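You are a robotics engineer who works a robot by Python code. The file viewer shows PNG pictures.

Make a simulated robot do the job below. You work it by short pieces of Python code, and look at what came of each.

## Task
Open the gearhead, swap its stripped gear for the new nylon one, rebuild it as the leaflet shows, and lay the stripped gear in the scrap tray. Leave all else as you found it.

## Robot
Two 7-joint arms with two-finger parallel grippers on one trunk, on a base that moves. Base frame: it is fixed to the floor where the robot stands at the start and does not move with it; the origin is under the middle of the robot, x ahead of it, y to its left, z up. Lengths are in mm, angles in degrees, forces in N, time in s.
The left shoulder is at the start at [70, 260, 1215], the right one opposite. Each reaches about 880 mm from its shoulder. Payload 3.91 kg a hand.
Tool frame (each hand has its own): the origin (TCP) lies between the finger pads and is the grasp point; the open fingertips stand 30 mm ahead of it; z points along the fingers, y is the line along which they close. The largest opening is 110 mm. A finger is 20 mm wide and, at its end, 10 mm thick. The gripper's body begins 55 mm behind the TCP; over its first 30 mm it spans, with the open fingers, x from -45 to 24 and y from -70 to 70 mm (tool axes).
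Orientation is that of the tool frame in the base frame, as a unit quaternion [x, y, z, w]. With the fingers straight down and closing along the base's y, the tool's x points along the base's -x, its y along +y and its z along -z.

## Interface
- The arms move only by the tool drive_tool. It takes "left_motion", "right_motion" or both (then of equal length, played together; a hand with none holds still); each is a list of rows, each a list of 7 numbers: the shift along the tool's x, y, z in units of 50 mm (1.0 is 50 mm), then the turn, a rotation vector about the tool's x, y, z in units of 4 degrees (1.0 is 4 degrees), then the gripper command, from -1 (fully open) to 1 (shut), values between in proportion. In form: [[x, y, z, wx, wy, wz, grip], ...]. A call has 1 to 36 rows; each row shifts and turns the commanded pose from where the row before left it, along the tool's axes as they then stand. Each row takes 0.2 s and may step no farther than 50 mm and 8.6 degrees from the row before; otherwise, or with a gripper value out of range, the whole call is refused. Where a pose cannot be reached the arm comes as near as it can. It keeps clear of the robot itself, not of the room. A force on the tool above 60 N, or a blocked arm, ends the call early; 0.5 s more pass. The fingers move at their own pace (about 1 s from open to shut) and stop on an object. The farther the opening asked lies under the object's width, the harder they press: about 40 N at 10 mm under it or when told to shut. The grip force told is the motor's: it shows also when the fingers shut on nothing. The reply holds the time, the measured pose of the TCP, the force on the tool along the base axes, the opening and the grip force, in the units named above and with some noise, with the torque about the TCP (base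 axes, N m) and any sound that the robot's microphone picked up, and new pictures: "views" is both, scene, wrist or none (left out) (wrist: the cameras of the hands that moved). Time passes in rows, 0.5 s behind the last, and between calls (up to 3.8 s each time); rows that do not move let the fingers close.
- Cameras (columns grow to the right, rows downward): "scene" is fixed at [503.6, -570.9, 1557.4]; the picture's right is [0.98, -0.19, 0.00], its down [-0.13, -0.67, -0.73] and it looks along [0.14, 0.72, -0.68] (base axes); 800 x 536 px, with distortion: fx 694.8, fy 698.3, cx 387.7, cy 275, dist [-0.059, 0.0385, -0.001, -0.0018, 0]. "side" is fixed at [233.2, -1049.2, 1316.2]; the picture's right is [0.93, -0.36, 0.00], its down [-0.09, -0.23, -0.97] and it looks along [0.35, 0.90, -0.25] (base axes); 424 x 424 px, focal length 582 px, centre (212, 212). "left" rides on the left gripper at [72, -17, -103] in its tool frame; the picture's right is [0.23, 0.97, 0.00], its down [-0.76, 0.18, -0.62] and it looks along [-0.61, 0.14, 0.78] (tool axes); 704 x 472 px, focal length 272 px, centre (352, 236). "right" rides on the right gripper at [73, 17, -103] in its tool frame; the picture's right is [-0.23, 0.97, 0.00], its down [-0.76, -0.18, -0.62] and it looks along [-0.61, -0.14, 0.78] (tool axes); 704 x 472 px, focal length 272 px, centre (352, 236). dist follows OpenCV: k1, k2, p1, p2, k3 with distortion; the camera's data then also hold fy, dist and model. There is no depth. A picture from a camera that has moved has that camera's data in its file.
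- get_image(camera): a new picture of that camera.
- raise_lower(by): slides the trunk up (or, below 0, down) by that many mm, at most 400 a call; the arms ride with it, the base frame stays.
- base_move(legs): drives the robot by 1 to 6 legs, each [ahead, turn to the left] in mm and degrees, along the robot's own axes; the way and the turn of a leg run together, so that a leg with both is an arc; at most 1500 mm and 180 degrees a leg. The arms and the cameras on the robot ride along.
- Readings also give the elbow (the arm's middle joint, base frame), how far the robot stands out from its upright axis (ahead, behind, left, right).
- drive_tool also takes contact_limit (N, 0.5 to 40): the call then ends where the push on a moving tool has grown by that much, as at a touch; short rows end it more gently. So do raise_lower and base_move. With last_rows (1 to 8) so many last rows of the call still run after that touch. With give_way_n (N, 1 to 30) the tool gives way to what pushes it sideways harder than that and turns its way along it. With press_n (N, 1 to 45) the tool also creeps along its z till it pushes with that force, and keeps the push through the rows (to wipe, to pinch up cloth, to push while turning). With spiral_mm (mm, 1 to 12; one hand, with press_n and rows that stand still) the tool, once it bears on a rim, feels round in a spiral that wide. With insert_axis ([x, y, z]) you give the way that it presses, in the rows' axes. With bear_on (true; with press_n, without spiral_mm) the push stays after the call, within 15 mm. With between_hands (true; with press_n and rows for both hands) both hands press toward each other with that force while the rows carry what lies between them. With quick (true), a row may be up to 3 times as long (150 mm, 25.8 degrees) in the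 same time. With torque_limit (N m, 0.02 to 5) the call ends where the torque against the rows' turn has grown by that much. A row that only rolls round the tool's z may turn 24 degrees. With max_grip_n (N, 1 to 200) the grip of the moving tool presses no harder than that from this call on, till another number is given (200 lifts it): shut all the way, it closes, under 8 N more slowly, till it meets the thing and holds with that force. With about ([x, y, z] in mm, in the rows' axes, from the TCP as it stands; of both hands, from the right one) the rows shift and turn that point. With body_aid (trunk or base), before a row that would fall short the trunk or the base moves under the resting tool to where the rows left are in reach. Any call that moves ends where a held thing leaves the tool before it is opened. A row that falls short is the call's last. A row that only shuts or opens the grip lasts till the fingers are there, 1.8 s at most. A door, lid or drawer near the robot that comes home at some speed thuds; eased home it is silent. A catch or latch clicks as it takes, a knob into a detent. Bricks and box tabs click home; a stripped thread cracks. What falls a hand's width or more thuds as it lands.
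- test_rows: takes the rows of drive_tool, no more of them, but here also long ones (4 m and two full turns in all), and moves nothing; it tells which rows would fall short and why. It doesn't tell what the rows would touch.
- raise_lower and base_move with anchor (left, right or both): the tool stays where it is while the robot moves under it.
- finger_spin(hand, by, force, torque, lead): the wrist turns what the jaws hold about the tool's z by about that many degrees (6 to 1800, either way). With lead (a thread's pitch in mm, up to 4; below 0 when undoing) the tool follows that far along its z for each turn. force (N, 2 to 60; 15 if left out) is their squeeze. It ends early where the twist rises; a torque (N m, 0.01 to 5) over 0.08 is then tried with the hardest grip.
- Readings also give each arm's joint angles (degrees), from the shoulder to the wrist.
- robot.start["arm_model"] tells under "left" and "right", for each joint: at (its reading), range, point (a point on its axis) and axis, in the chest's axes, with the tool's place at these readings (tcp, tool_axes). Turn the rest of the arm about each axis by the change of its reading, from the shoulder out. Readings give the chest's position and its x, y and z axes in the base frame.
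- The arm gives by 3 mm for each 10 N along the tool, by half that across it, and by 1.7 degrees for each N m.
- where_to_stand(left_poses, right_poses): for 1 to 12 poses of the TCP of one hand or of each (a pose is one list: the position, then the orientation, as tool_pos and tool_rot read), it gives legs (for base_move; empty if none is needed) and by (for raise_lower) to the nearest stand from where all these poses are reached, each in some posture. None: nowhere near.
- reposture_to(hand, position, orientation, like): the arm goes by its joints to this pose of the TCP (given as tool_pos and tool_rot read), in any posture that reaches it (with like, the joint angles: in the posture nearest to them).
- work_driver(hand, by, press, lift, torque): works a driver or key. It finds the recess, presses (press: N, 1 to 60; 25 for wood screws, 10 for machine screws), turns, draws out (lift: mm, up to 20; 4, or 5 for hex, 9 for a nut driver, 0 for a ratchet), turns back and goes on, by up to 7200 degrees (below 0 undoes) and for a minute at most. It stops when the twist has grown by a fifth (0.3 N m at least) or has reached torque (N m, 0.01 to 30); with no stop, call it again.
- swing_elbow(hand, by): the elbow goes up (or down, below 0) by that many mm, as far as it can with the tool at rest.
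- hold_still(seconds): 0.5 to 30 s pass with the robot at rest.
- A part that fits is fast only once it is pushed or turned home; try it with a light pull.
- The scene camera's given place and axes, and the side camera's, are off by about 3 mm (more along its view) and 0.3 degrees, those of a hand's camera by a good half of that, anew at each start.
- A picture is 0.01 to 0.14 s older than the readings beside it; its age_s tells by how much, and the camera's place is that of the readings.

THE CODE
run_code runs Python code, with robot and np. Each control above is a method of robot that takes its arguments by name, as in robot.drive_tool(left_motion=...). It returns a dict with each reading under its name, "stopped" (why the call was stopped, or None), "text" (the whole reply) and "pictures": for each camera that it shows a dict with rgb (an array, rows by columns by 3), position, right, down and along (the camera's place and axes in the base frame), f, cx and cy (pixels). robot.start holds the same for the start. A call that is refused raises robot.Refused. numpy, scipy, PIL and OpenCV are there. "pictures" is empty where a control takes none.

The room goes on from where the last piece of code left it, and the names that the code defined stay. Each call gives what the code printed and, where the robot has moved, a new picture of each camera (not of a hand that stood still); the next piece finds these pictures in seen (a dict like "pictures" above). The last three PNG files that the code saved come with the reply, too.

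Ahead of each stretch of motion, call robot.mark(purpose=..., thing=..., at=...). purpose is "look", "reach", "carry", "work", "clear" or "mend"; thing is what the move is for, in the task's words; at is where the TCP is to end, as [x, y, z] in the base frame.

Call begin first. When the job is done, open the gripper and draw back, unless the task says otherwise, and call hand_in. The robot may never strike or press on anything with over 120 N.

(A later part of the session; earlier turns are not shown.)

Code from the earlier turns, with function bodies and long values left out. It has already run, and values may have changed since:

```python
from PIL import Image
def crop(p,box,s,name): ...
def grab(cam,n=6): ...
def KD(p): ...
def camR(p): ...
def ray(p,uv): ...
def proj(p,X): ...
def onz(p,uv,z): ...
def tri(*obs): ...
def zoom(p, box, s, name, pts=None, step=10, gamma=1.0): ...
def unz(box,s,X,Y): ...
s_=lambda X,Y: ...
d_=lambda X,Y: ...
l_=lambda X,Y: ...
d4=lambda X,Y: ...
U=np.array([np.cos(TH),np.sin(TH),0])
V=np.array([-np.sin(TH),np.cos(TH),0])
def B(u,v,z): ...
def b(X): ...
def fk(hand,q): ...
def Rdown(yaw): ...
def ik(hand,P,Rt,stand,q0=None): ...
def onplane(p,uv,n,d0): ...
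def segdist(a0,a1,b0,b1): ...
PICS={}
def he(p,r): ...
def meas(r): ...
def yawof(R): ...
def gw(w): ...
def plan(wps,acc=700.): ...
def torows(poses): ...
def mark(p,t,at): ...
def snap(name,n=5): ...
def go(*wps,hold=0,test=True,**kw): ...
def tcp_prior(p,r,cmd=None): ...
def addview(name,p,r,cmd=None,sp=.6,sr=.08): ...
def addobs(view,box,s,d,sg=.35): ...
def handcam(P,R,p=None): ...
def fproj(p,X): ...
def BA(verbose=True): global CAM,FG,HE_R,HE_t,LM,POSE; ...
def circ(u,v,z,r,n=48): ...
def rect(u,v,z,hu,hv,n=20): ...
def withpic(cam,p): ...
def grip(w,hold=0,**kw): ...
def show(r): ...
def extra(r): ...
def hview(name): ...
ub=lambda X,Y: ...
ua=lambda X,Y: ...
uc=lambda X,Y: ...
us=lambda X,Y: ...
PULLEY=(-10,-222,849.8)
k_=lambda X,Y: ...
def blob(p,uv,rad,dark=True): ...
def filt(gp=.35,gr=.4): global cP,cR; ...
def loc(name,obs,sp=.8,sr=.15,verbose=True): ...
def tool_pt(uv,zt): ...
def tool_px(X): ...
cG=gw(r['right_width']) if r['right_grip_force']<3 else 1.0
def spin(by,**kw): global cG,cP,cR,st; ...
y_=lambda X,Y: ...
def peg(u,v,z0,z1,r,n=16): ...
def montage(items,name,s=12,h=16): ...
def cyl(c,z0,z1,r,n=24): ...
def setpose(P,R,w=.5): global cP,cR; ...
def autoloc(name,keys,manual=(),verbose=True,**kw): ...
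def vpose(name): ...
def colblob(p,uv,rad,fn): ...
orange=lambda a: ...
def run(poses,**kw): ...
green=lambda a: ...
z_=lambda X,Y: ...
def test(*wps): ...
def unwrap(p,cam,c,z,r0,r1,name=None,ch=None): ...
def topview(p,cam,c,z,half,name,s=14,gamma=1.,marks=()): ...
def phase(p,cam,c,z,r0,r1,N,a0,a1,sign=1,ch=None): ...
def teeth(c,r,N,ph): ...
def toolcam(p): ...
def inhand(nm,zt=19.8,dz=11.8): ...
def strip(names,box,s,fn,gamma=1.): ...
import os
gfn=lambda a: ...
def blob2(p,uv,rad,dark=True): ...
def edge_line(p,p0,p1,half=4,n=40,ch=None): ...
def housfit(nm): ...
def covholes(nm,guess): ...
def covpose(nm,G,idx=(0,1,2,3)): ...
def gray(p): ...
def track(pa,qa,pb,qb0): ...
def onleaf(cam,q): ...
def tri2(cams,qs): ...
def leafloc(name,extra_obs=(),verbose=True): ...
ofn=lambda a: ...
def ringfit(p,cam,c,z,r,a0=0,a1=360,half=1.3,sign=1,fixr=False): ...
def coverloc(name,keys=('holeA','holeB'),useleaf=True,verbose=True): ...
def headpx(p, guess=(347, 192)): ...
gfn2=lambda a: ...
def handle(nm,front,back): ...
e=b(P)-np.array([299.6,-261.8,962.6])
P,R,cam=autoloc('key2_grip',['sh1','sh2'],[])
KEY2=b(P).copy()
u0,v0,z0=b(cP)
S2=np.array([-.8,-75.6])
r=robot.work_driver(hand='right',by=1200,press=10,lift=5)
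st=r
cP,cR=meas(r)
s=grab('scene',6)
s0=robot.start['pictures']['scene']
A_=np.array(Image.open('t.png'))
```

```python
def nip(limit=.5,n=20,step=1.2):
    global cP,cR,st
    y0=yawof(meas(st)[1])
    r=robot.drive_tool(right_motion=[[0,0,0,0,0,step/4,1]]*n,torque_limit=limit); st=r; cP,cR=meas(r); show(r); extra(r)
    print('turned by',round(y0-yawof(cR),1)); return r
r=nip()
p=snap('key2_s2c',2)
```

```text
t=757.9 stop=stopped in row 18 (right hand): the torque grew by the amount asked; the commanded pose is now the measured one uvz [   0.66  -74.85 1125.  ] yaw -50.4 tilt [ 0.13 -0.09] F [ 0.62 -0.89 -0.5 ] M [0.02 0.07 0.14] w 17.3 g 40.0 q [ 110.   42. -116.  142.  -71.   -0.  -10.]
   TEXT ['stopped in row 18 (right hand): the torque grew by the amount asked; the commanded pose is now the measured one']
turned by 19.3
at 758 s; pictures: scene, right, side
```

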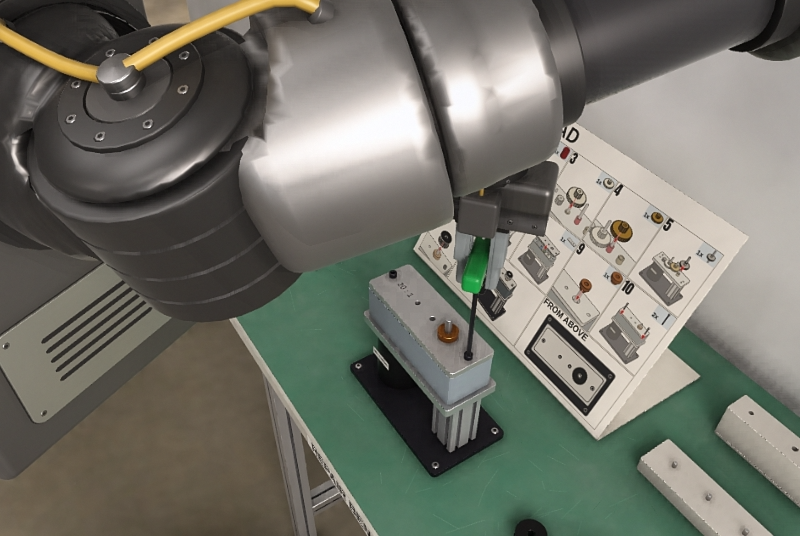

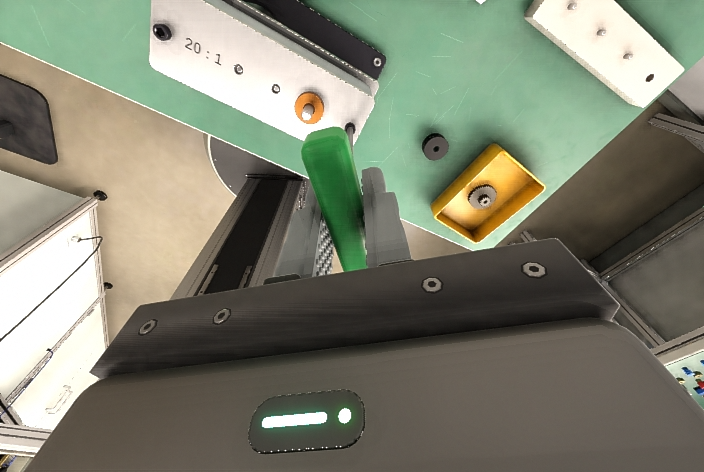

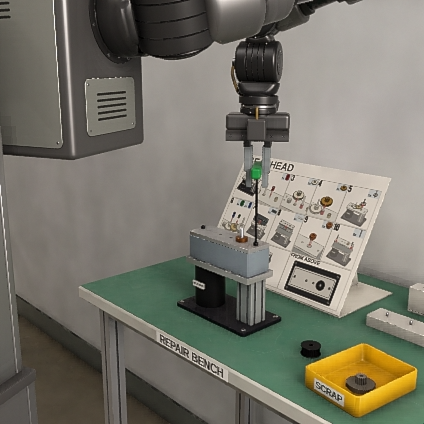

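```python
u0,v0,z0=b(cP); y0=yawof(cR); S1=np.array([-.4,74.3])
mark('carry','hex key',(S1[0],S1[1],1133))
r=go(dict(p=(u0,v0,z0+.3),yaw=y0+1.5,keep=True,v=30),dict(p=(u0,v0,z0+8),yaw=y0+1.5,keep=True,v=25),dict(p=(u0,v0,1168),yaw=y0+1.5,r=16,v=120),dict(p=(S1[0],S1[1],1165),yaw=y0,r=16,v=180),dict(p=(S1[0],S1[1],1143),yaw=y0,v=70),dict(p=(S1[0],S1[1],1133.5),yaw=y0,v=20),hold=1)
p=snap('key2_s1')
zoom(p,(325,100,375,160),14,'a.png')
s=grab('side',4); zoom(s,(178,190,228,240),16,'b.png')
s=grab('scene',4); zoom(s,(366,238,421,293),15,'c.png')
```

```text
t=760.9 stop=None uvz [   0.27   75.56 1134.8 ] yaw -49.8 tilt [-0.36  0.06] F [ 0.08 -0.35 -0.9 ] M [0.05 0.04 0.  ] w 17.3 g 39.4 q [ 108.   20. -111.  124.  -68.    6.   -4.]
   rows 14 meas-cmd [0.67 1.26 1.3 ] rot [0.06 0.36 0.57] cmd [  -0.4   74.3 1133.5]
at 761 s; pictures: scene, right, side, a.png, b.png, c.png
```

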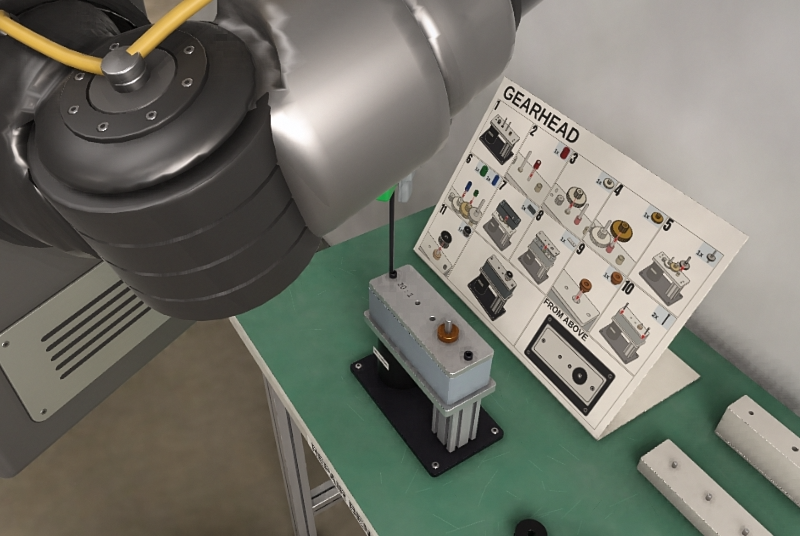

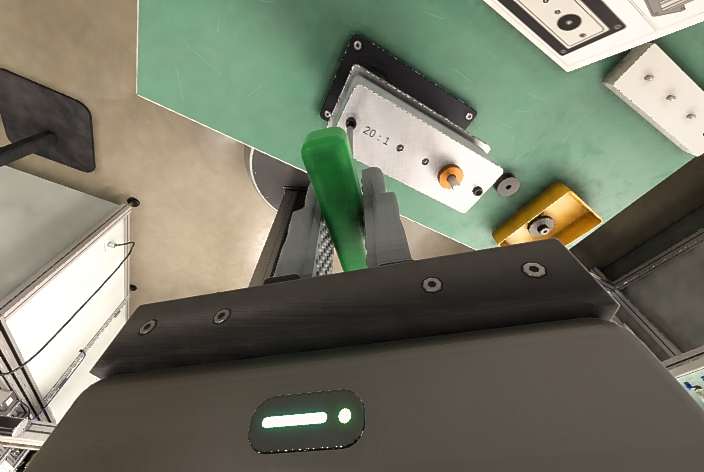

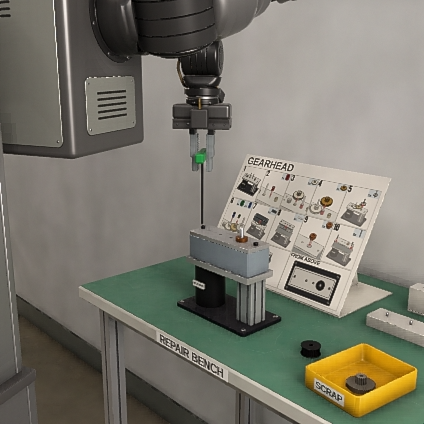

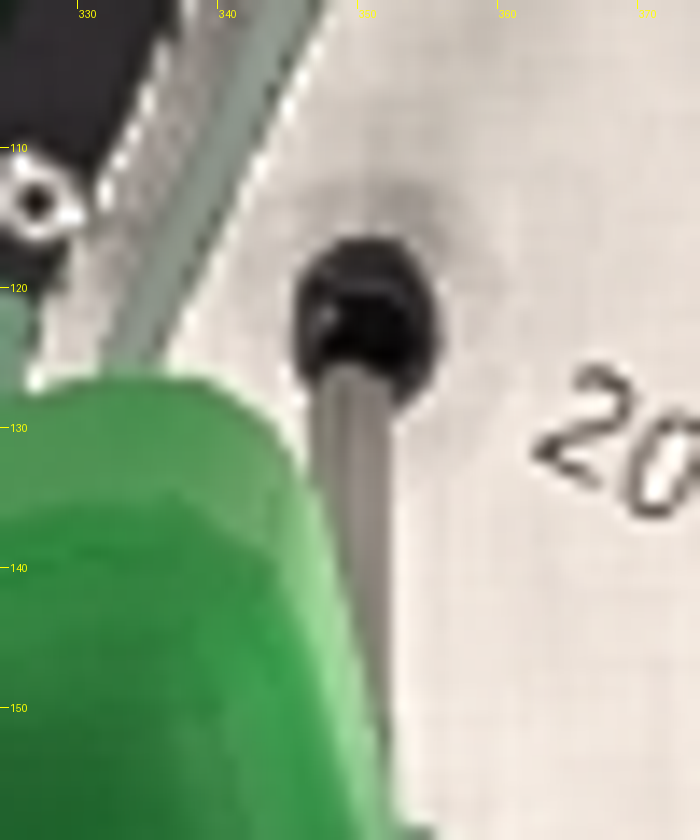

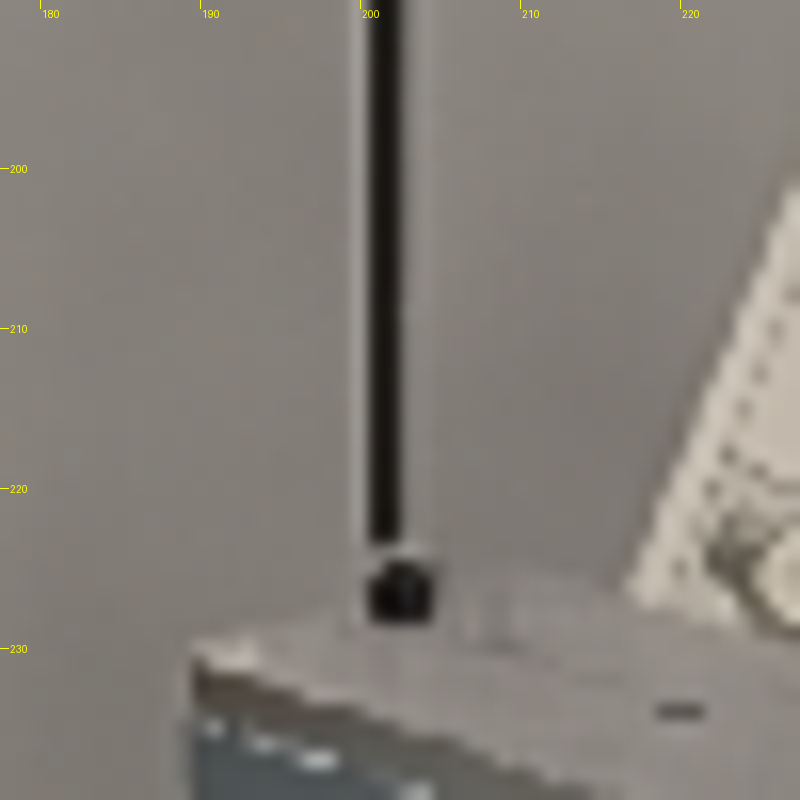

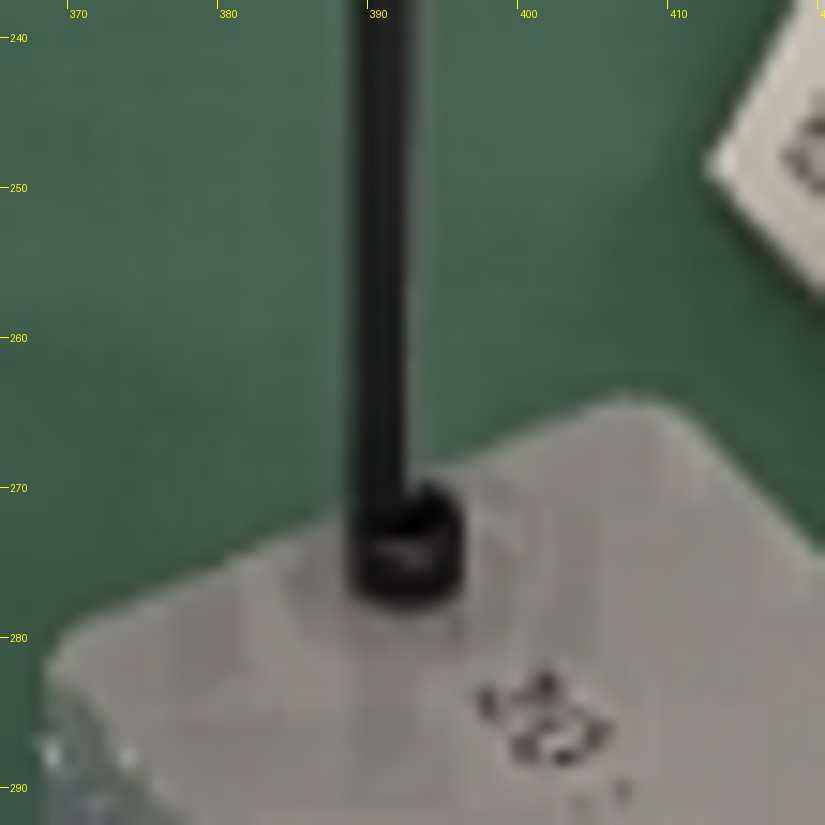

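```python
print(cP,b(cP),cG,yawof(cR))
```

```text
[ 627.64   32.58 1133.5 ] [  -0.4   74.3 1133.5] 1.0 -50.37466423314123
at 761 s; pictures: none, as the robot has not moved
```

```python
mark('work','far screw',(1.4,73.2,1132.5))
r=go(dict(p=(1.4,73.2,1132.5),keep=True,v=10),hold=1)
snap('key2_s1b')
sc=grab('scene',8); sd=grab('side',8)
print(b(meas(st)[0]))
zoom(sc,(368,235,418,300),12,'a.png')
print(sd.keys())
zoom(sd,(205,205,265,265),12,'b.png')
zoom(PICS['key2_s1b'][0],(300,60,400,200),6,'c.png')
```

```text
t=761.5 stop=None uvz [  -0.42   73.26 1132.1 ] yaw -49.8 tilt [-0.25  0.08] F [-0.42 -0.26  0.3 ] M [ 0.01 -0.   -0.01] w 17.3 g 39.8 q [ 108.   20. -111.  124.  -68.    6.   -4.]
   rows 3 meas-cmd [-1.82  0.06 -0.4 ] rot [0.08 0.24 0.57] cmd [   1.4   73.2 1132.5]
[  -0.42   73.26 1132.1 ]
dict_keys(['position', 'right', 'down', 'along', 'f', 'cx', 'cy', 'age_s', 'rgb'])
at 762 s; pictures: scene, side, a.png, b.png, c.png
```

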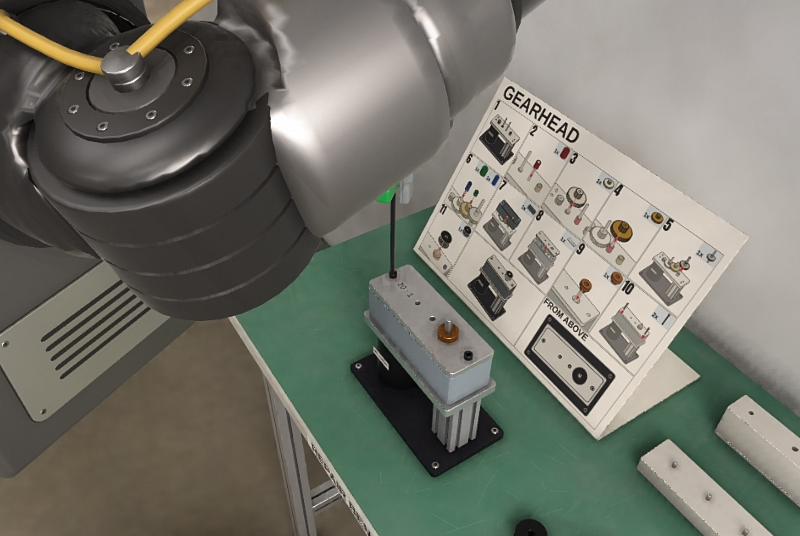

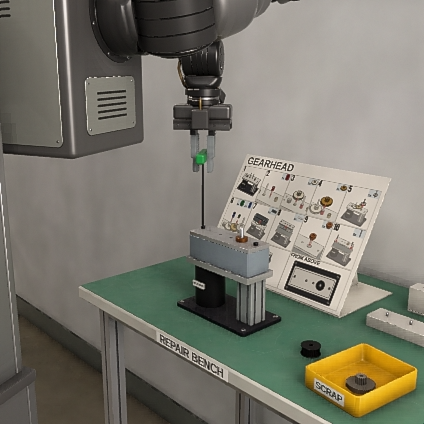

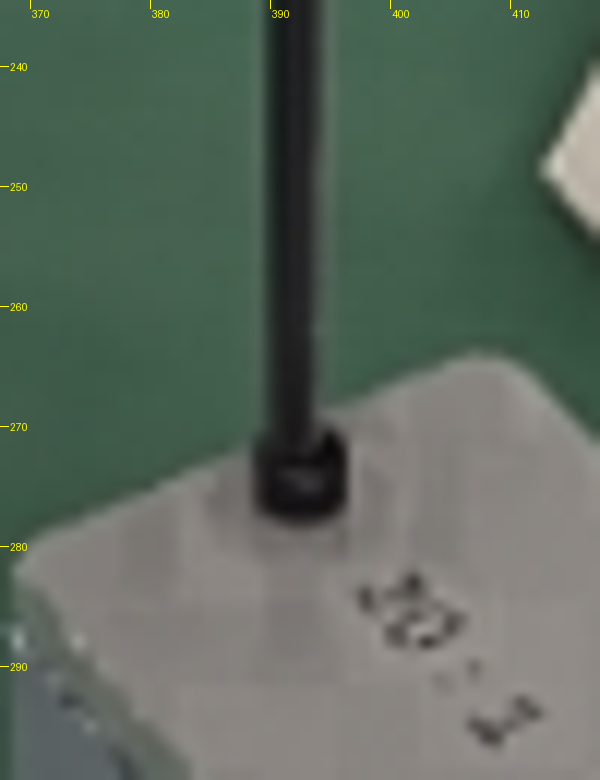

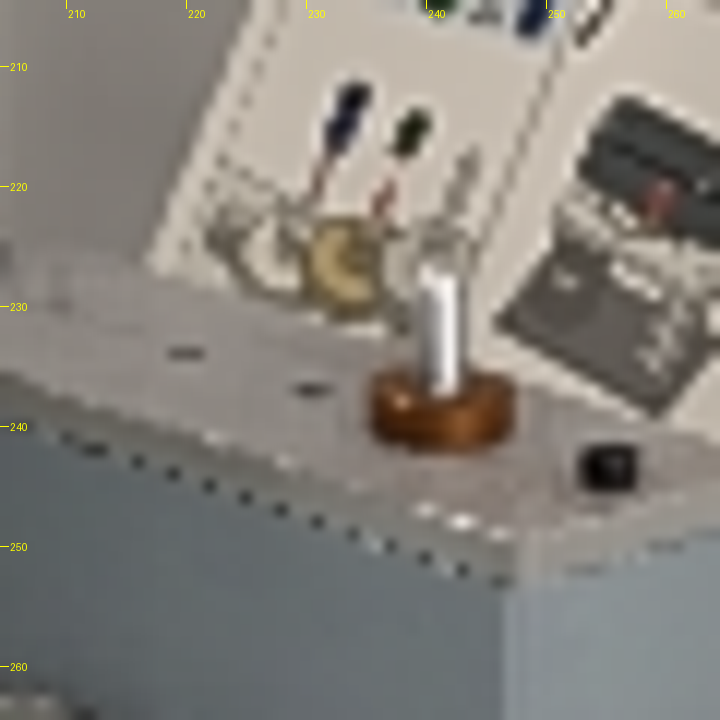

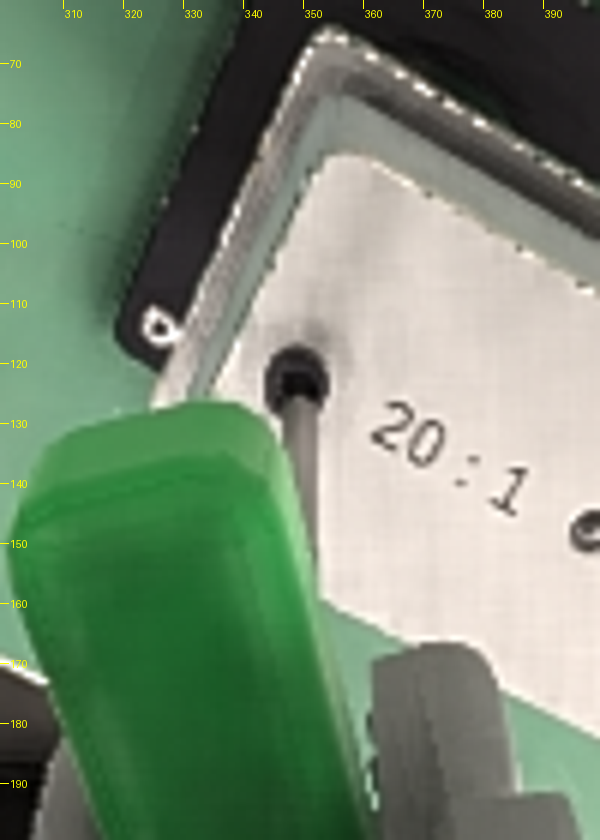

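```python
zoom(sd,(185,205,225,240),18,'b.png')
zoom(PICS['key2_s1b'][0],(330,105,370,145),18,'c.png')
a=sd['rgb'].astype(float).mean(2)
for y in range(214,232): print(y,np.round(a[y,198:209]).astype(int))
```

```text
214 [127 127 132 109  21  35 138 132 126 125 124]
215 [126 127 133 108  22  34 138 131 126 125 124]
216 [126 128 133 109  21  34 137 130 126 124 124]
217 [125 126 132 108  21  34 138 130 125 125 124]
218 [126 126 132 109  20  34 137 131 125 124 124]
219 [127 126 134 110  21  33 137 130 124 124 124]
220 [126 126 132 110  21  33 136 129 124 124 123]
221 [125 126 132 109  21  32 135 129 124 123 123]
222 [125 126 132 109  20  31 134 128 124 123 123]
223 [126 127 133 109  21  31 136 125 124 123 123]
224 [126 127 134 110  21  39 151 129 124 123 121]
225 [126 128 136 127  32  30  90 105 124 123 124]
226 [126 129 124  44  21  41  33 101 126 127 130]
227 [125 129 127  28   5  31  26 108 123 130 133]
228 [135 129 139  52  26  32  42 120 126 134 137]
229 [138 124 130 129 117 122 124 130 124 136 136]
230 [138 135 136 135 129 130 134 133 127 125 126]
231 [136 136 136 140 130 130 140 135 135 134 135]
at 762 s; pictures: b.png, c.png
```

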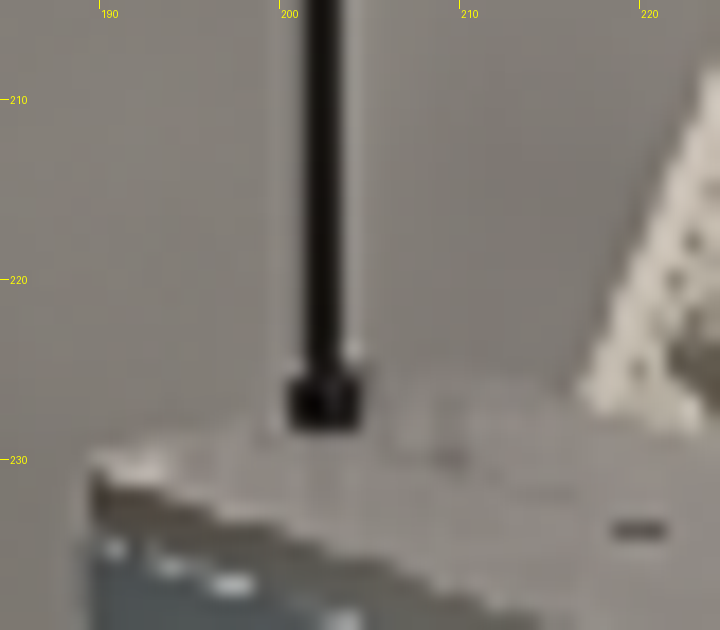

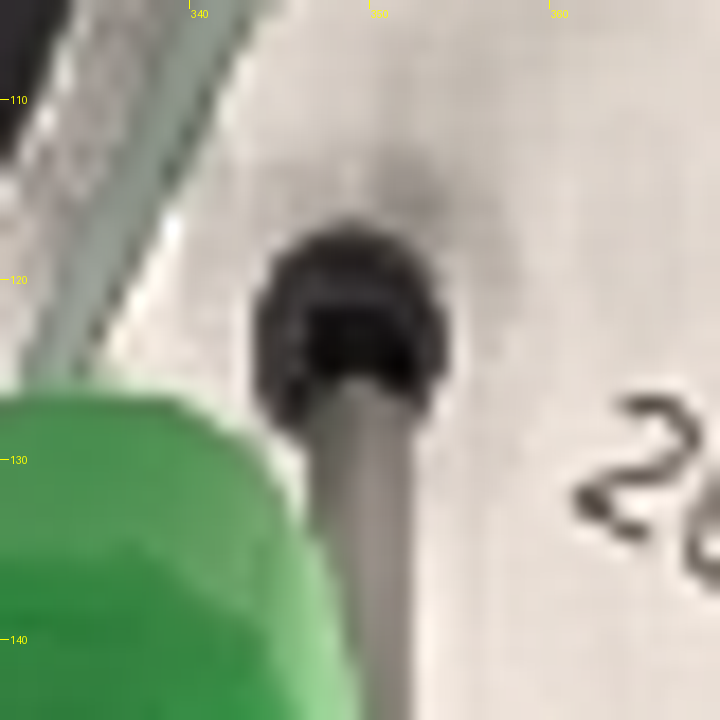

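```python
mark('work','far screw',(0,73.5,1123))
r=robot.work_driver(hand='right',by=1200,press=10,lift=5); st=r; cP,cR=meas(r); show(r); extra(r)
sc=grab('scene',8); zoom(sc,(368,255,418,300),12,'a.png'); zoom(robot.start['pictures']['scene'],(368,255,418,300),12,'b.png')
```

```text
t=823.0 stop=None uvz [   1.33   74.72 1131.6 ] yaw 177.5 tilt [-0.39 -0.66] F [-1.05 -0.77 -0.2 ] M [ 0.02 -0.02  0.  ] w 17.3 g 40.4 q [ 103.   21. -104.  123.  -76.    6.  128.]
   TEXT ['turned: 294.0']
at 823 s; pictures: scene, right, side, a.png, b.png
```

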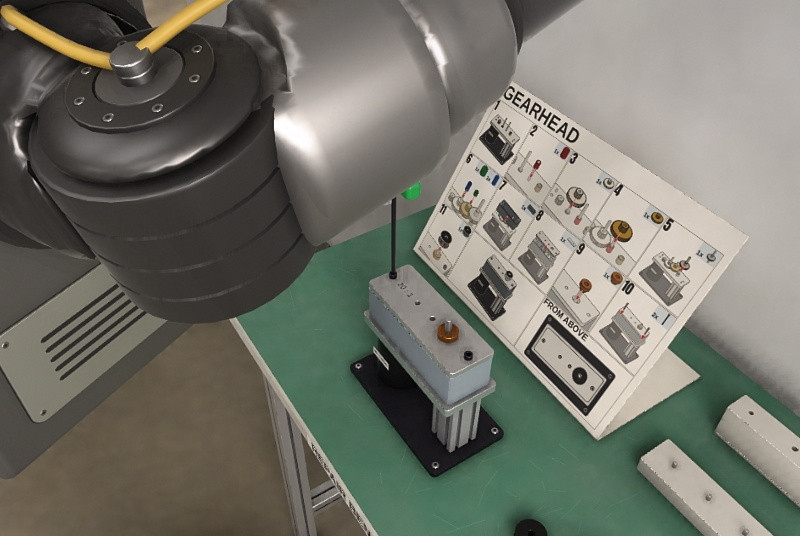

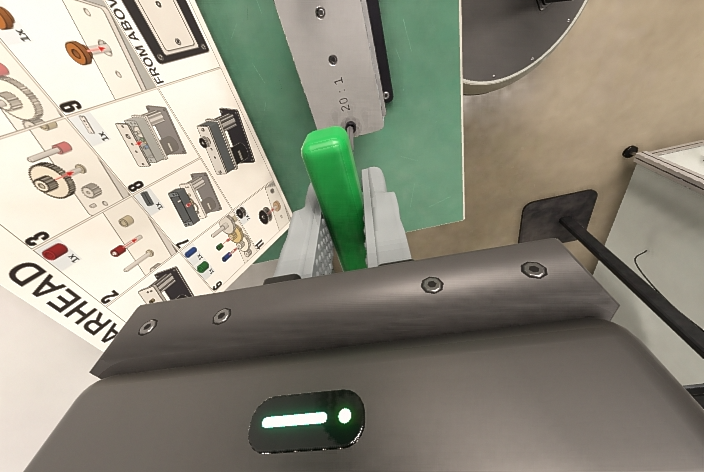

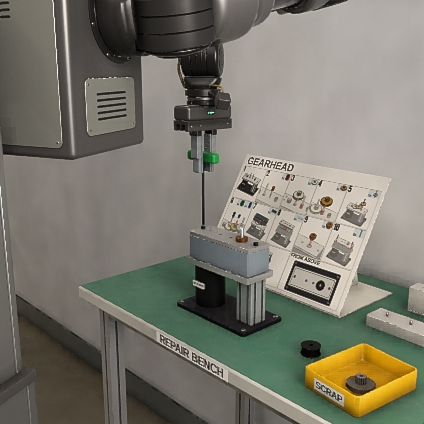

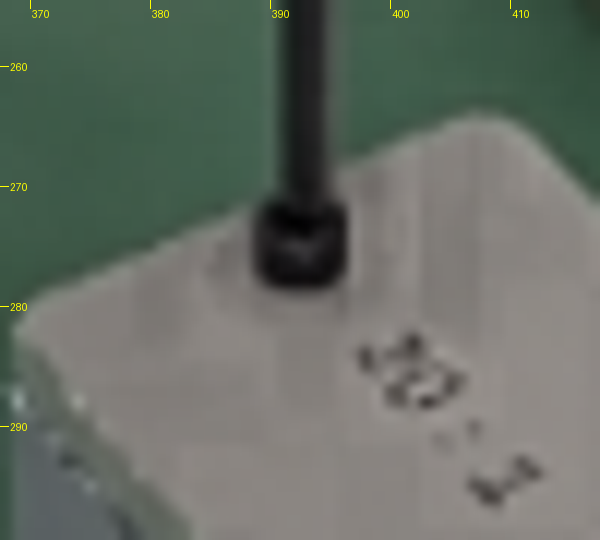

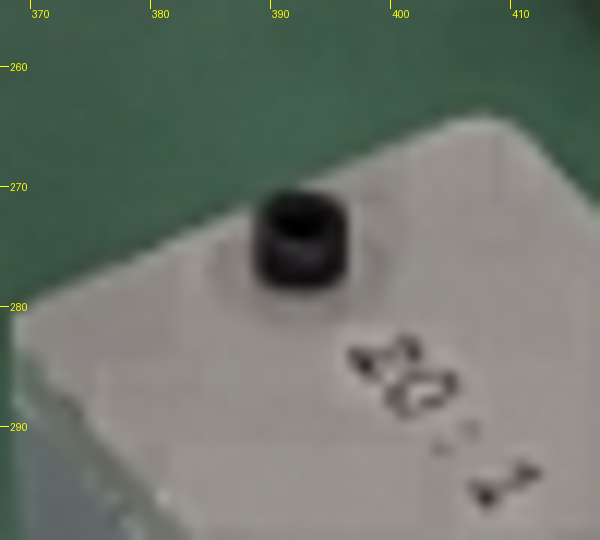

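```python
mark('work','far screw',(1.3,74.7,1123))
r=robot.work_driver(hand='right',by=720,press=10,lift=5); st=r; cP,cR=meas(r); show(r); extra(r)
sc=grab('scene',8); zoom(sc,(368,255,418,300),12,'a.png')
```

```text
t=835.0 stop=the twist has grown uvz [   0.51   75.9  1123.3 ] yaw -108.9 tilt [ 0.58 -0.09] F [-0.6   0.12 -0.5 ] M [-0.01  0.05 -0.02] w 17.3 g 39.9 q [ 105.   20. -108.  124.  -72.    4.   55.]
   TEXT ['turned: 79.0']
at 835 s; pictures: scene, right, side, a.png
```

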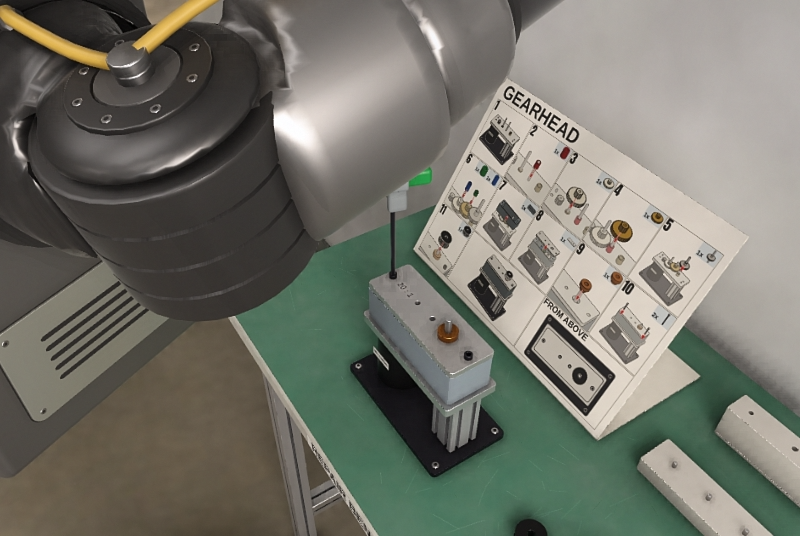

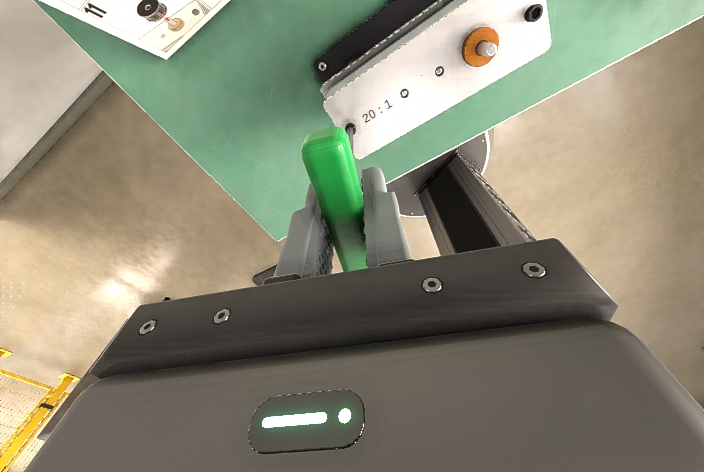

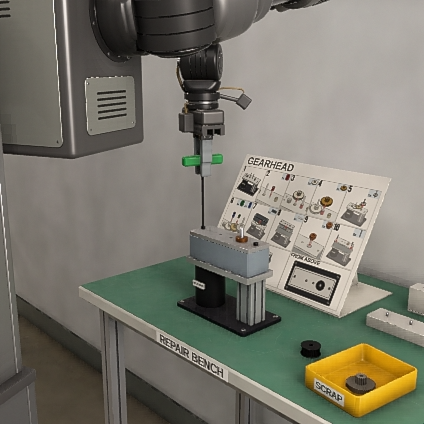

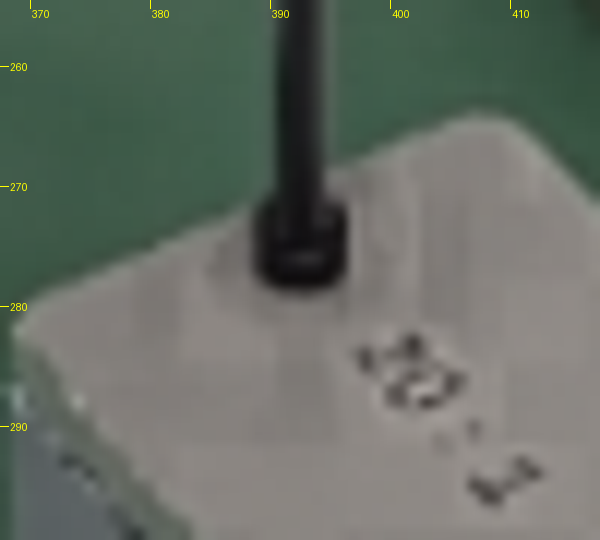

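```python
mark('work','far screw',tuple(b(cP)))
r=nip()
print(r['text'][:1500])
```

```text
t=839.8 stop=stopped in row 18 (right hand): the torque grew by the amount asked; the commanded pose is now the measured one uvz [  -0.55   75.67 1124.2 ] yaw -128.1 tilt [ 1.04 -0.72] F [ 1.13 -0.12  0.9 ] M [-0.02  0.09  0.22] w 17.3 g 40.7 q [ 107.   18. -112.  124.  -69.    4.   76.]
   TEXT ['stopped in row 18 (right hand): the torque grew by the amount asked; the commanded pose is now the measured one']
turned by 19.2
clock: 839.8
left_tool_pos: [509.3, 377.2, 1273.4]
left_tool_rot: [-0.384, 0.923, -0.001, 0.0]
left_force: [0.9, 0.6, 0.6]
left_moment: [0.03, 0.02, -0.03]
left_width: 109.9
left_grip_force: 0.1
left_joint angles: [117.7, 18.1, -109.8, 81.0, -84.0, 27.5, 149.7]
left_elbow: [268.2, 361.8, 1540.9]
right_tool_pos: [627.0, 33.8, 1124.2]
right_tool_rot: [0.989, -0.146, 0.011, 0.001]
right_force: [1.1, 0.3, 0.9]
right_moment: [-0.05, 0.08, 0.22]
right_width: 17.3
right_grip_force: 40.7
right_joint angles: [107.2, 18.2, -111.6, 124.0, -69.0, 4.5, 75.6]
right_elbow: [780.1, -113.9, 1476.8]
right joints allow a turn about the tool's z of: [90.0, -250.0]
trunk travel left (down, up): [-889.0, 51.0]
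robot x, y, heading: [233.4, -168.8, 45.1]
stands out: [635.0, 284.0, 429.0, 423.0]
chest position: [232.0, -168.5, 1378.3]
chest axes: [[0.7043, 0.7099, -0.0003], [-0.7099, 0.7043, -0.0001], [0.0001, 0.0003, 1.0]]
stopped in row 18 (right hand): the torque grew by the amount asked; the commanded pose is now the measured one
at 840 s; pictures: scene, right, side
```

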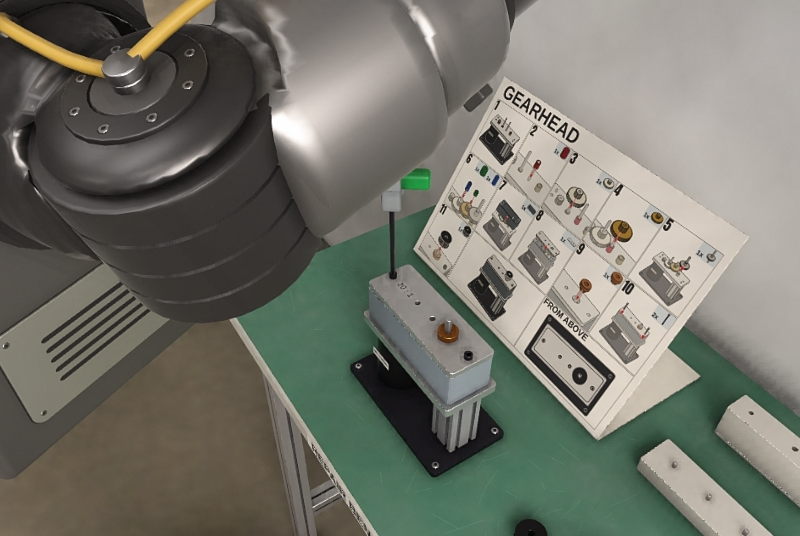

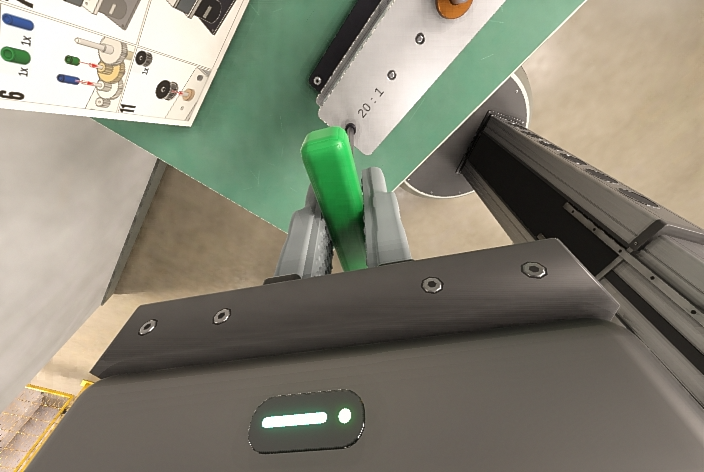

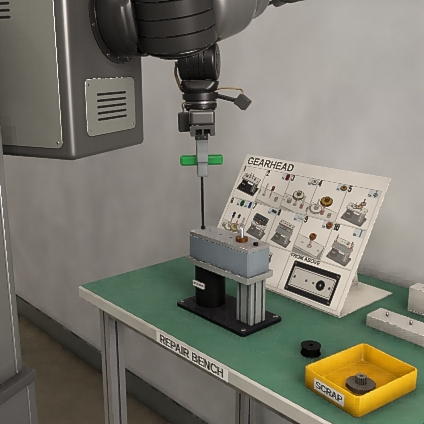

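```python
print([k for k in PICS if 'key' in k], KEY2, PULLEY)
for k in PICS:
    if 'key' in k or 'pulley' in k: print(k, np.round(b(PICS[k][2]),1), round(yawof(PICS[k][3]),1), np.round(b(meas(PICS[k][1])[0]),1), PICS[k][1]['right_width'])
print({k:np.round(v,1) for k,v in LM.items()})
```

```text
['key_pre', 'key_open', 'key_grip', 'key_s1', 'key_s1b', 'key_s2', 'key_s2b', 'key_back', 'key_in', 'key_rel', 'key2_pre', 'key2_open', 'key2_grip', 'key2_s2', 'key2_s2b', 'key2_s2c', 'key2_s1', 'key2_s1b'] [ 299.22 -260.95  963.66] (-10, -222, 849.8)
pulley_open [  -0.5  -38.2 1021.5] -0.0 [  -0.7  -37.7 1021.6] 50.1
pulley_grip [  -0.5  -38.2 1021.5] -0.0 [  -0.7  -37.3 1021.5] 34.9
pulley_up [  -0.5  -38.2 1047. ] -0.0 [  -1.1  -37.2 1046.3] 34.9
pulley_pre [ -10. -222.  858.] -0.0 [ -12.  -222.6  858. ] 34.9
pulley_down [ -10.8 -221.7  849.8] -0.0 [ -10.8 -221.7  849.8] 34.9
pulley_rel [ -10.  -222.   849.8] -0.0 [ -10.6 -221.7  849.7] 47.9
key_pre [ 298.5 -262.  1020. ] -90.0 [ 300.  -259.6 1020.8] 40.1
key_open [ 298.6 -261.7  964. ] -90.0 [ 299.8 -262.8  962.3] 40.1
key_grip [ 298.6 -261.7  964. ] -90.0 [ 300.  -262.8  961.9] 17.4
key_s1 [   0.7   74.1 1140. ] -90.0 [   0.5   73.4 1139.4] 17.4
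key_s1b [  -1.5   74.9 1133.4] 79.1 [  -1.5   74.9 1133.4] 17.4
key_s2 [   0.5  -75.2 1132. ] -90.0 [   2.2  -74.3 1132.7] 17.4
key_s2b [   0.4  -75.9 1128.9] -55.4 [   0.4  -75.9 1128.9] 17.4
key_back [ 299.5 -262.  1017. ] -90.0 [ 297.8 -262.4 1018.2] 17.4
key_in [ 301.2 -261.1  963.3] -90.0 [ 300.4 -260.7  963.3] 17.4
key_rel [ 300.9 -260.9  963.3] -90.1 [ 300.7 -261.1  962.9] 34.3
key2_pre [ 299.3 -260.  1002. ] -90.0 [ 301.8 -259.8 1001.6] 39.6
key2_open [ 299.6 -261.6  962.6] -90.0 [ 300.3 -260.6  962.3] 39.6
key2_grip [ 299.4 -262.5  962.6] -90.0 [ 298.8 -260.3  963.2] 17.3
key2_s2 [  -0.8  -75.6 1133.5] -90.0 [   0.4  -76.8 1134.9] 17.3
key2_s2b [  -1.1  -74.8 1124.2] -31.1 [  -1.1  -74.8 1124.2] 17.3
key2_s2c [   0.7  -74.9 1125. ] -50.4 [   0.7  -74.9 1125. ] 17.3
key2_s1 [  -0.4   74.3 1133.5] -50.4 [   0.3   75.6 1134.8] 17.3
key2_s1b [   1.4   73.2 1132.5] -50.4 [  -0.4   73.3 1132.1] 17.3
{'D1': array([644.3,  39.3, 973.1]), 'H1': array([627.6,  32.7, 972.9]), 'T1': array([627.6,  32.7, 927.2]), 'b1': array([580. ,  30.5, 829.3]), 'b2': array([ 645.3, -137.4,  829.1]), 'b3': array([ 729.2, -104.5,  828.7]), 'b4': array([664.2,  62.7, 826.9]), 'gear': array([527.1,  90. , 840. ]), 'holeA': array([646.4, -16. , 981.1]), 'holeB': array([657.2, -43.8, 981.3]), 'khole': array([1028.7, -171.8,  871. ]), 'leafbr': array([ 852.7, -141.3,  821.6]), 'motor': array([635.7,  11.8, 939.6]), 'pA': array([646.5, -16. , 978.4]), 'pB': array([657.2, -43.9, 978.2]), 'pin1': array([ 917.2, -202.6,  845.8]), 'pin2': array([ 936.2, -249.5,  844.9]), 'pin3': array([ 954.1, -296.1,  844.5]), 'rhole': array([ 971.2, -343.4,  840.9]), 'screw1': array([627.4,  32.6, 986.3]), 'screw2': array([ 681.5, -107.1,  986.1]), 'sh1': array([1049.4, -227.5,  871.3]), 'sh2': array([1065.6, -269.3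,  871.3]), 'shaft': array([ 668. ,  -72.1, 1006.8]), 'shaft2': array([ 667.9,  -72. , 1007.4]), 'tcorner': array([395.5, 225.8, 814.3]), 'hole1': array([627.6,  32.4, 981.3]), 'hole2': array([ 681.7, -107.2,  981.3]), 'holeC': array([668.3, -72.2, 981.3])}
at 840 s; pictures: none, as the robot has not moved
```

```python
p=b(cP); y=yawof(cR)
wps=[dict(p=(p[0],p[1],p[2]+1.0),yaw=y+1.6,keep=True,v=6),dict(p=(p[0],p[1],p[2]+14),keep=True,v=60),
     dict(p=(p[0]+2,p[1]-2,1172),yaw=y+8,r=22),dict(p=(130,-235,1150),yaw=-90,r=60),dict(p=(299,-261.8,1075),r=40),dict(p=(299,-261.8,1018),v=120)]
test(*wps)
mark('carry','hex key',(299,-261.8,1018))
r=go(*wps,hold=1)
snap('key3_back')
P,R,cam=autoloc('key3_back',['sh1','sh2'],[])
print(b(P),yawof(R))
strip(['key_back','key3_back'],(290,70,410,190),5,'a.png'); os.remove('t.png')
```

```text
19 every row is in reach
t=844.1 stop=None uvz [ 299.33 -260.74 1014.5 ] yaw -90.1 tilt [-0.13 -0.09] F [-0.13  0.48  0.2 ] M [-0.   -0.01  0.03] w 17.3 g 39.7 q [  92.   49. -123.   58.  -63.   18.  -54.]
   rows 20 meas-cmd [ 0.33  1.06 -3.5 ] rot [-0.09  0.13 -0.1 ] cmd [ 299.  -261.8 1018. ]
loc [ 298.83 -261.02 1014.63] yaw -90.04 tilt [-0.07 -0.06] prior [ 298.4  -260.84 1014.75] res [ 0.2  0.1 -0.2 -0.3]
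[ 298.83 -261.02 1014.63] -90.0411118363269
at 844 s; pictures: scene, right, side, a.png
```

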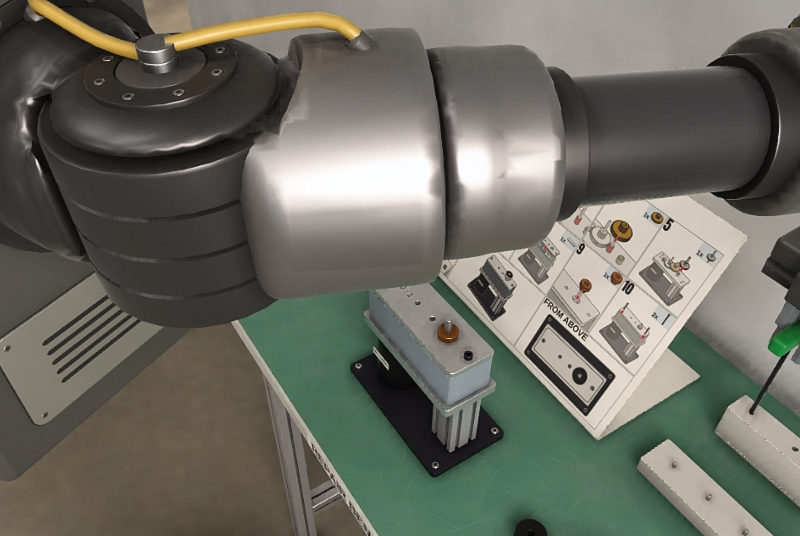

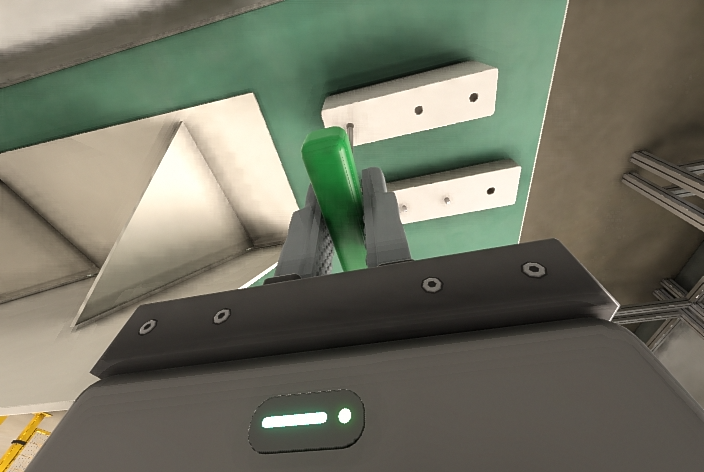

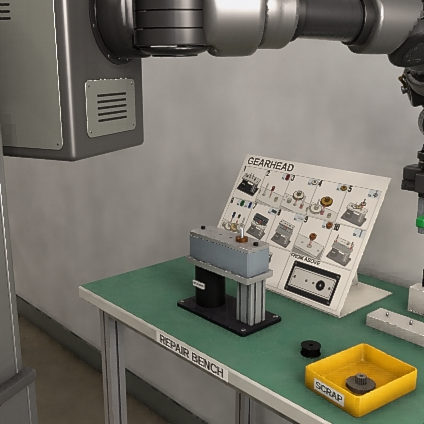

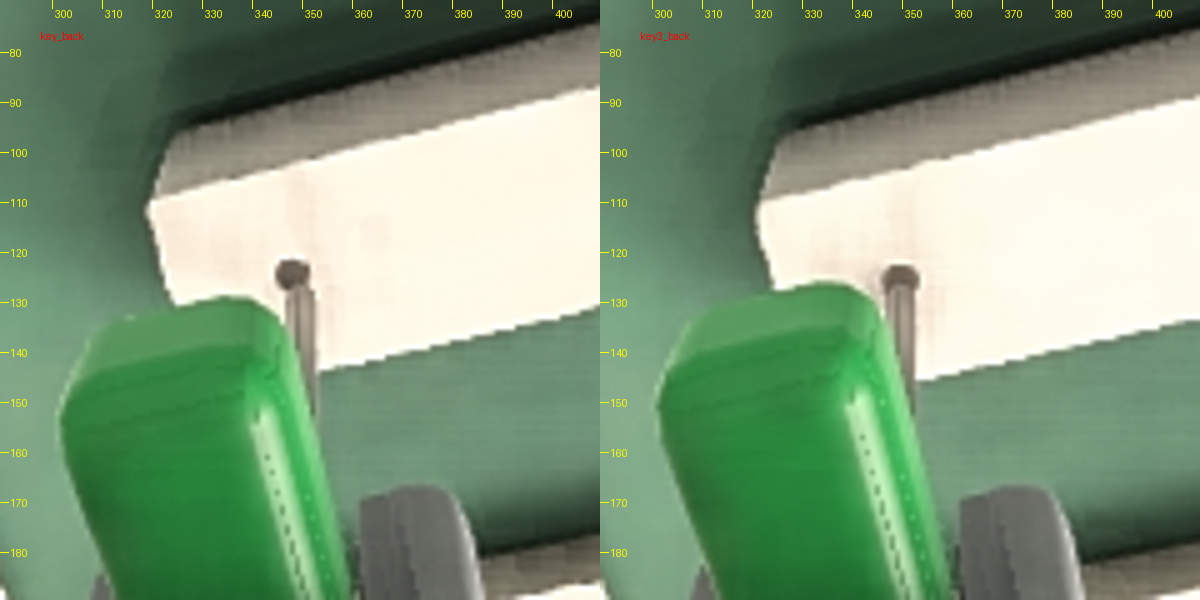

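```python
setpose(cP+.8*(P-cP),R)
p=b(cP); print(p)
mark('carry','hex key',(p[0]+1.2,p[1],963.4))
r=go(dict(p=(p[0]+1.2,p[1]-.1,p[2]-1),v=10),dict(p=(p[0]+1.2,p[1]-.1,p[2]-10),v=15),dict(p=(p[0]+1.0,p[1]-.1,963.2),v=25),contact_limit=6)
snap('key3_in')
strip(['key2_grip','key3_in'],(250,20,470,260),3,'a.png'); os.remove('t.png')
```

```text
[ 298.86 -261.18 1015.3 ]
t=845.4 stop=stopped in row 4 (right hand): the force on the tool changed by as much as was asked; the commanded pose now lies on the row's line, as far along as the tool got uvz [ 300.89 -258.67 1012.7 ] yaw -90.1 tilt [-0.13 -0.09] F [-0.05  0.98  0.  ] M [-0.04 -0.04  0.  ] w 17.3 g 39.9 q [  92.   48. -123.   56.  -63.   18.  -54.]
   rows 13 meas-cmd [ 1.03  2.61 49.5 ] rot [-0.09  0.13 -0.08] cmd [ 300.06 -261.28 1012.7 ]
   TEXT ["stopped in row 4 (right hand): the force on the tool changed by as much as was asked; the commanded pose now lies on the row's line, as far along as the tool got"]
at 845 s; pictures: scene, side, a.png
```

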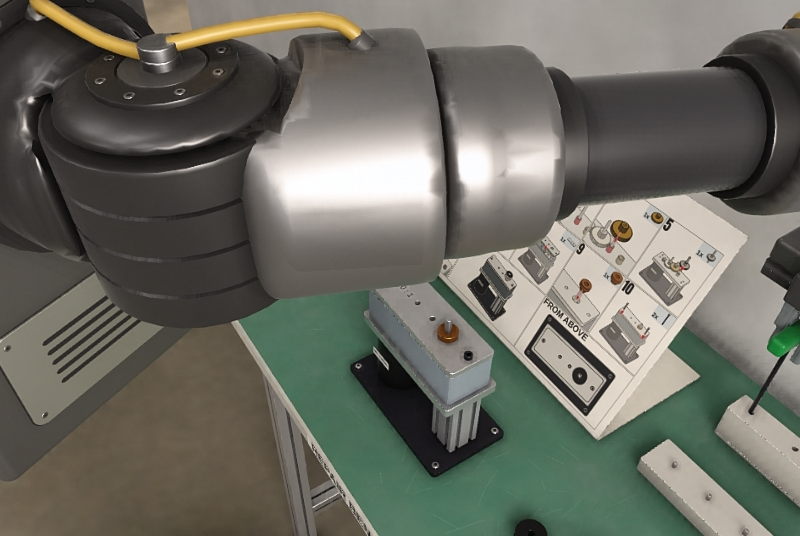

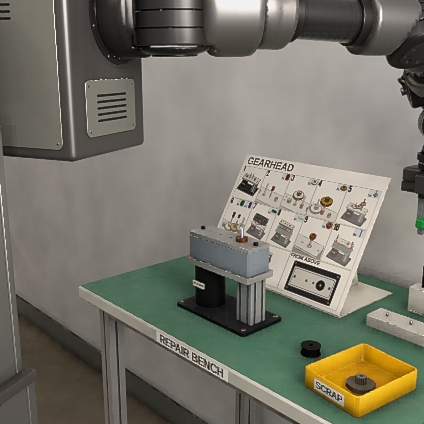

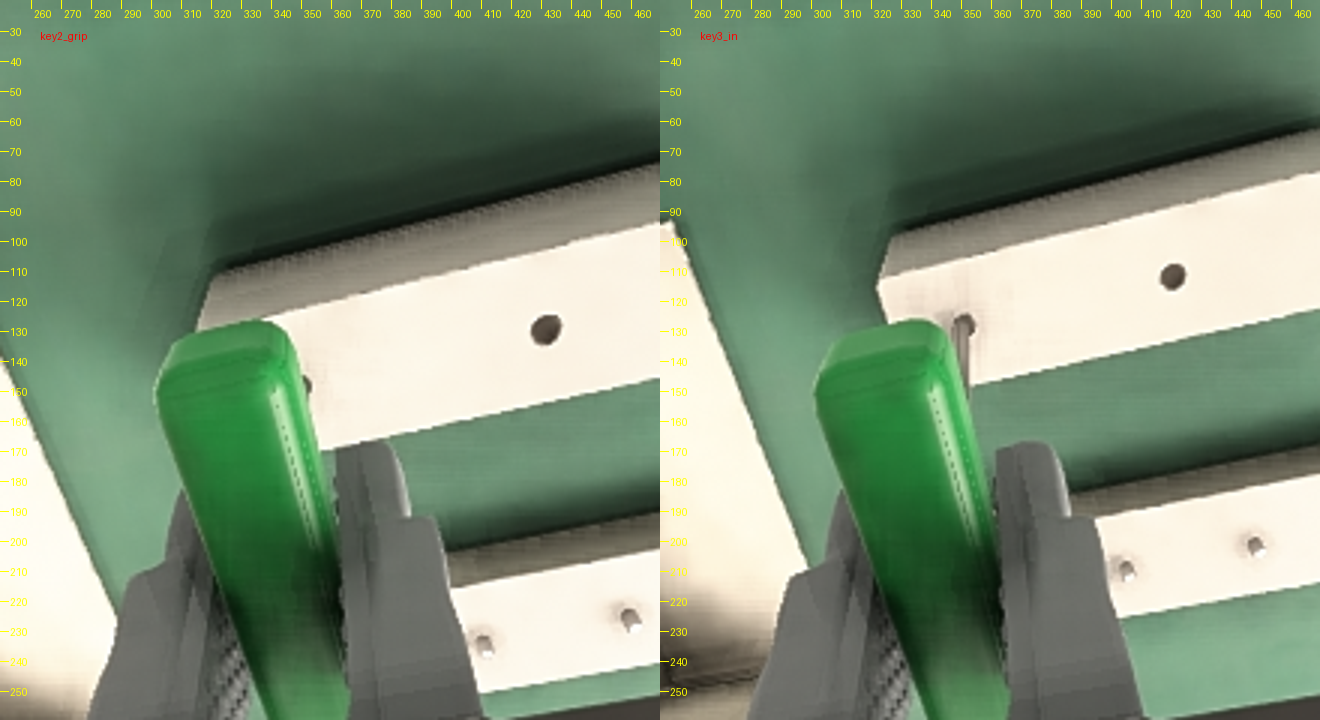

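```python
P,R,cam=autoloc('key3_in',['sh1','sh2'],[])
strip(['key3_back','key3_in'],(335,112,365,142),20,'a.png'); os.remove('t.png')
print(fproj(cam,LM['khole']))
```

```text
loc [ 300.49 -259.36 1012.52] yaw -90.05 tilt [-0.16 -0.13] prior [ 300.54 -258.74 1012.41] res [ 0.5  0.1 -0.1 -0.1]
[[352.08 127.02]]
at 845 s; pictures: a.png
```

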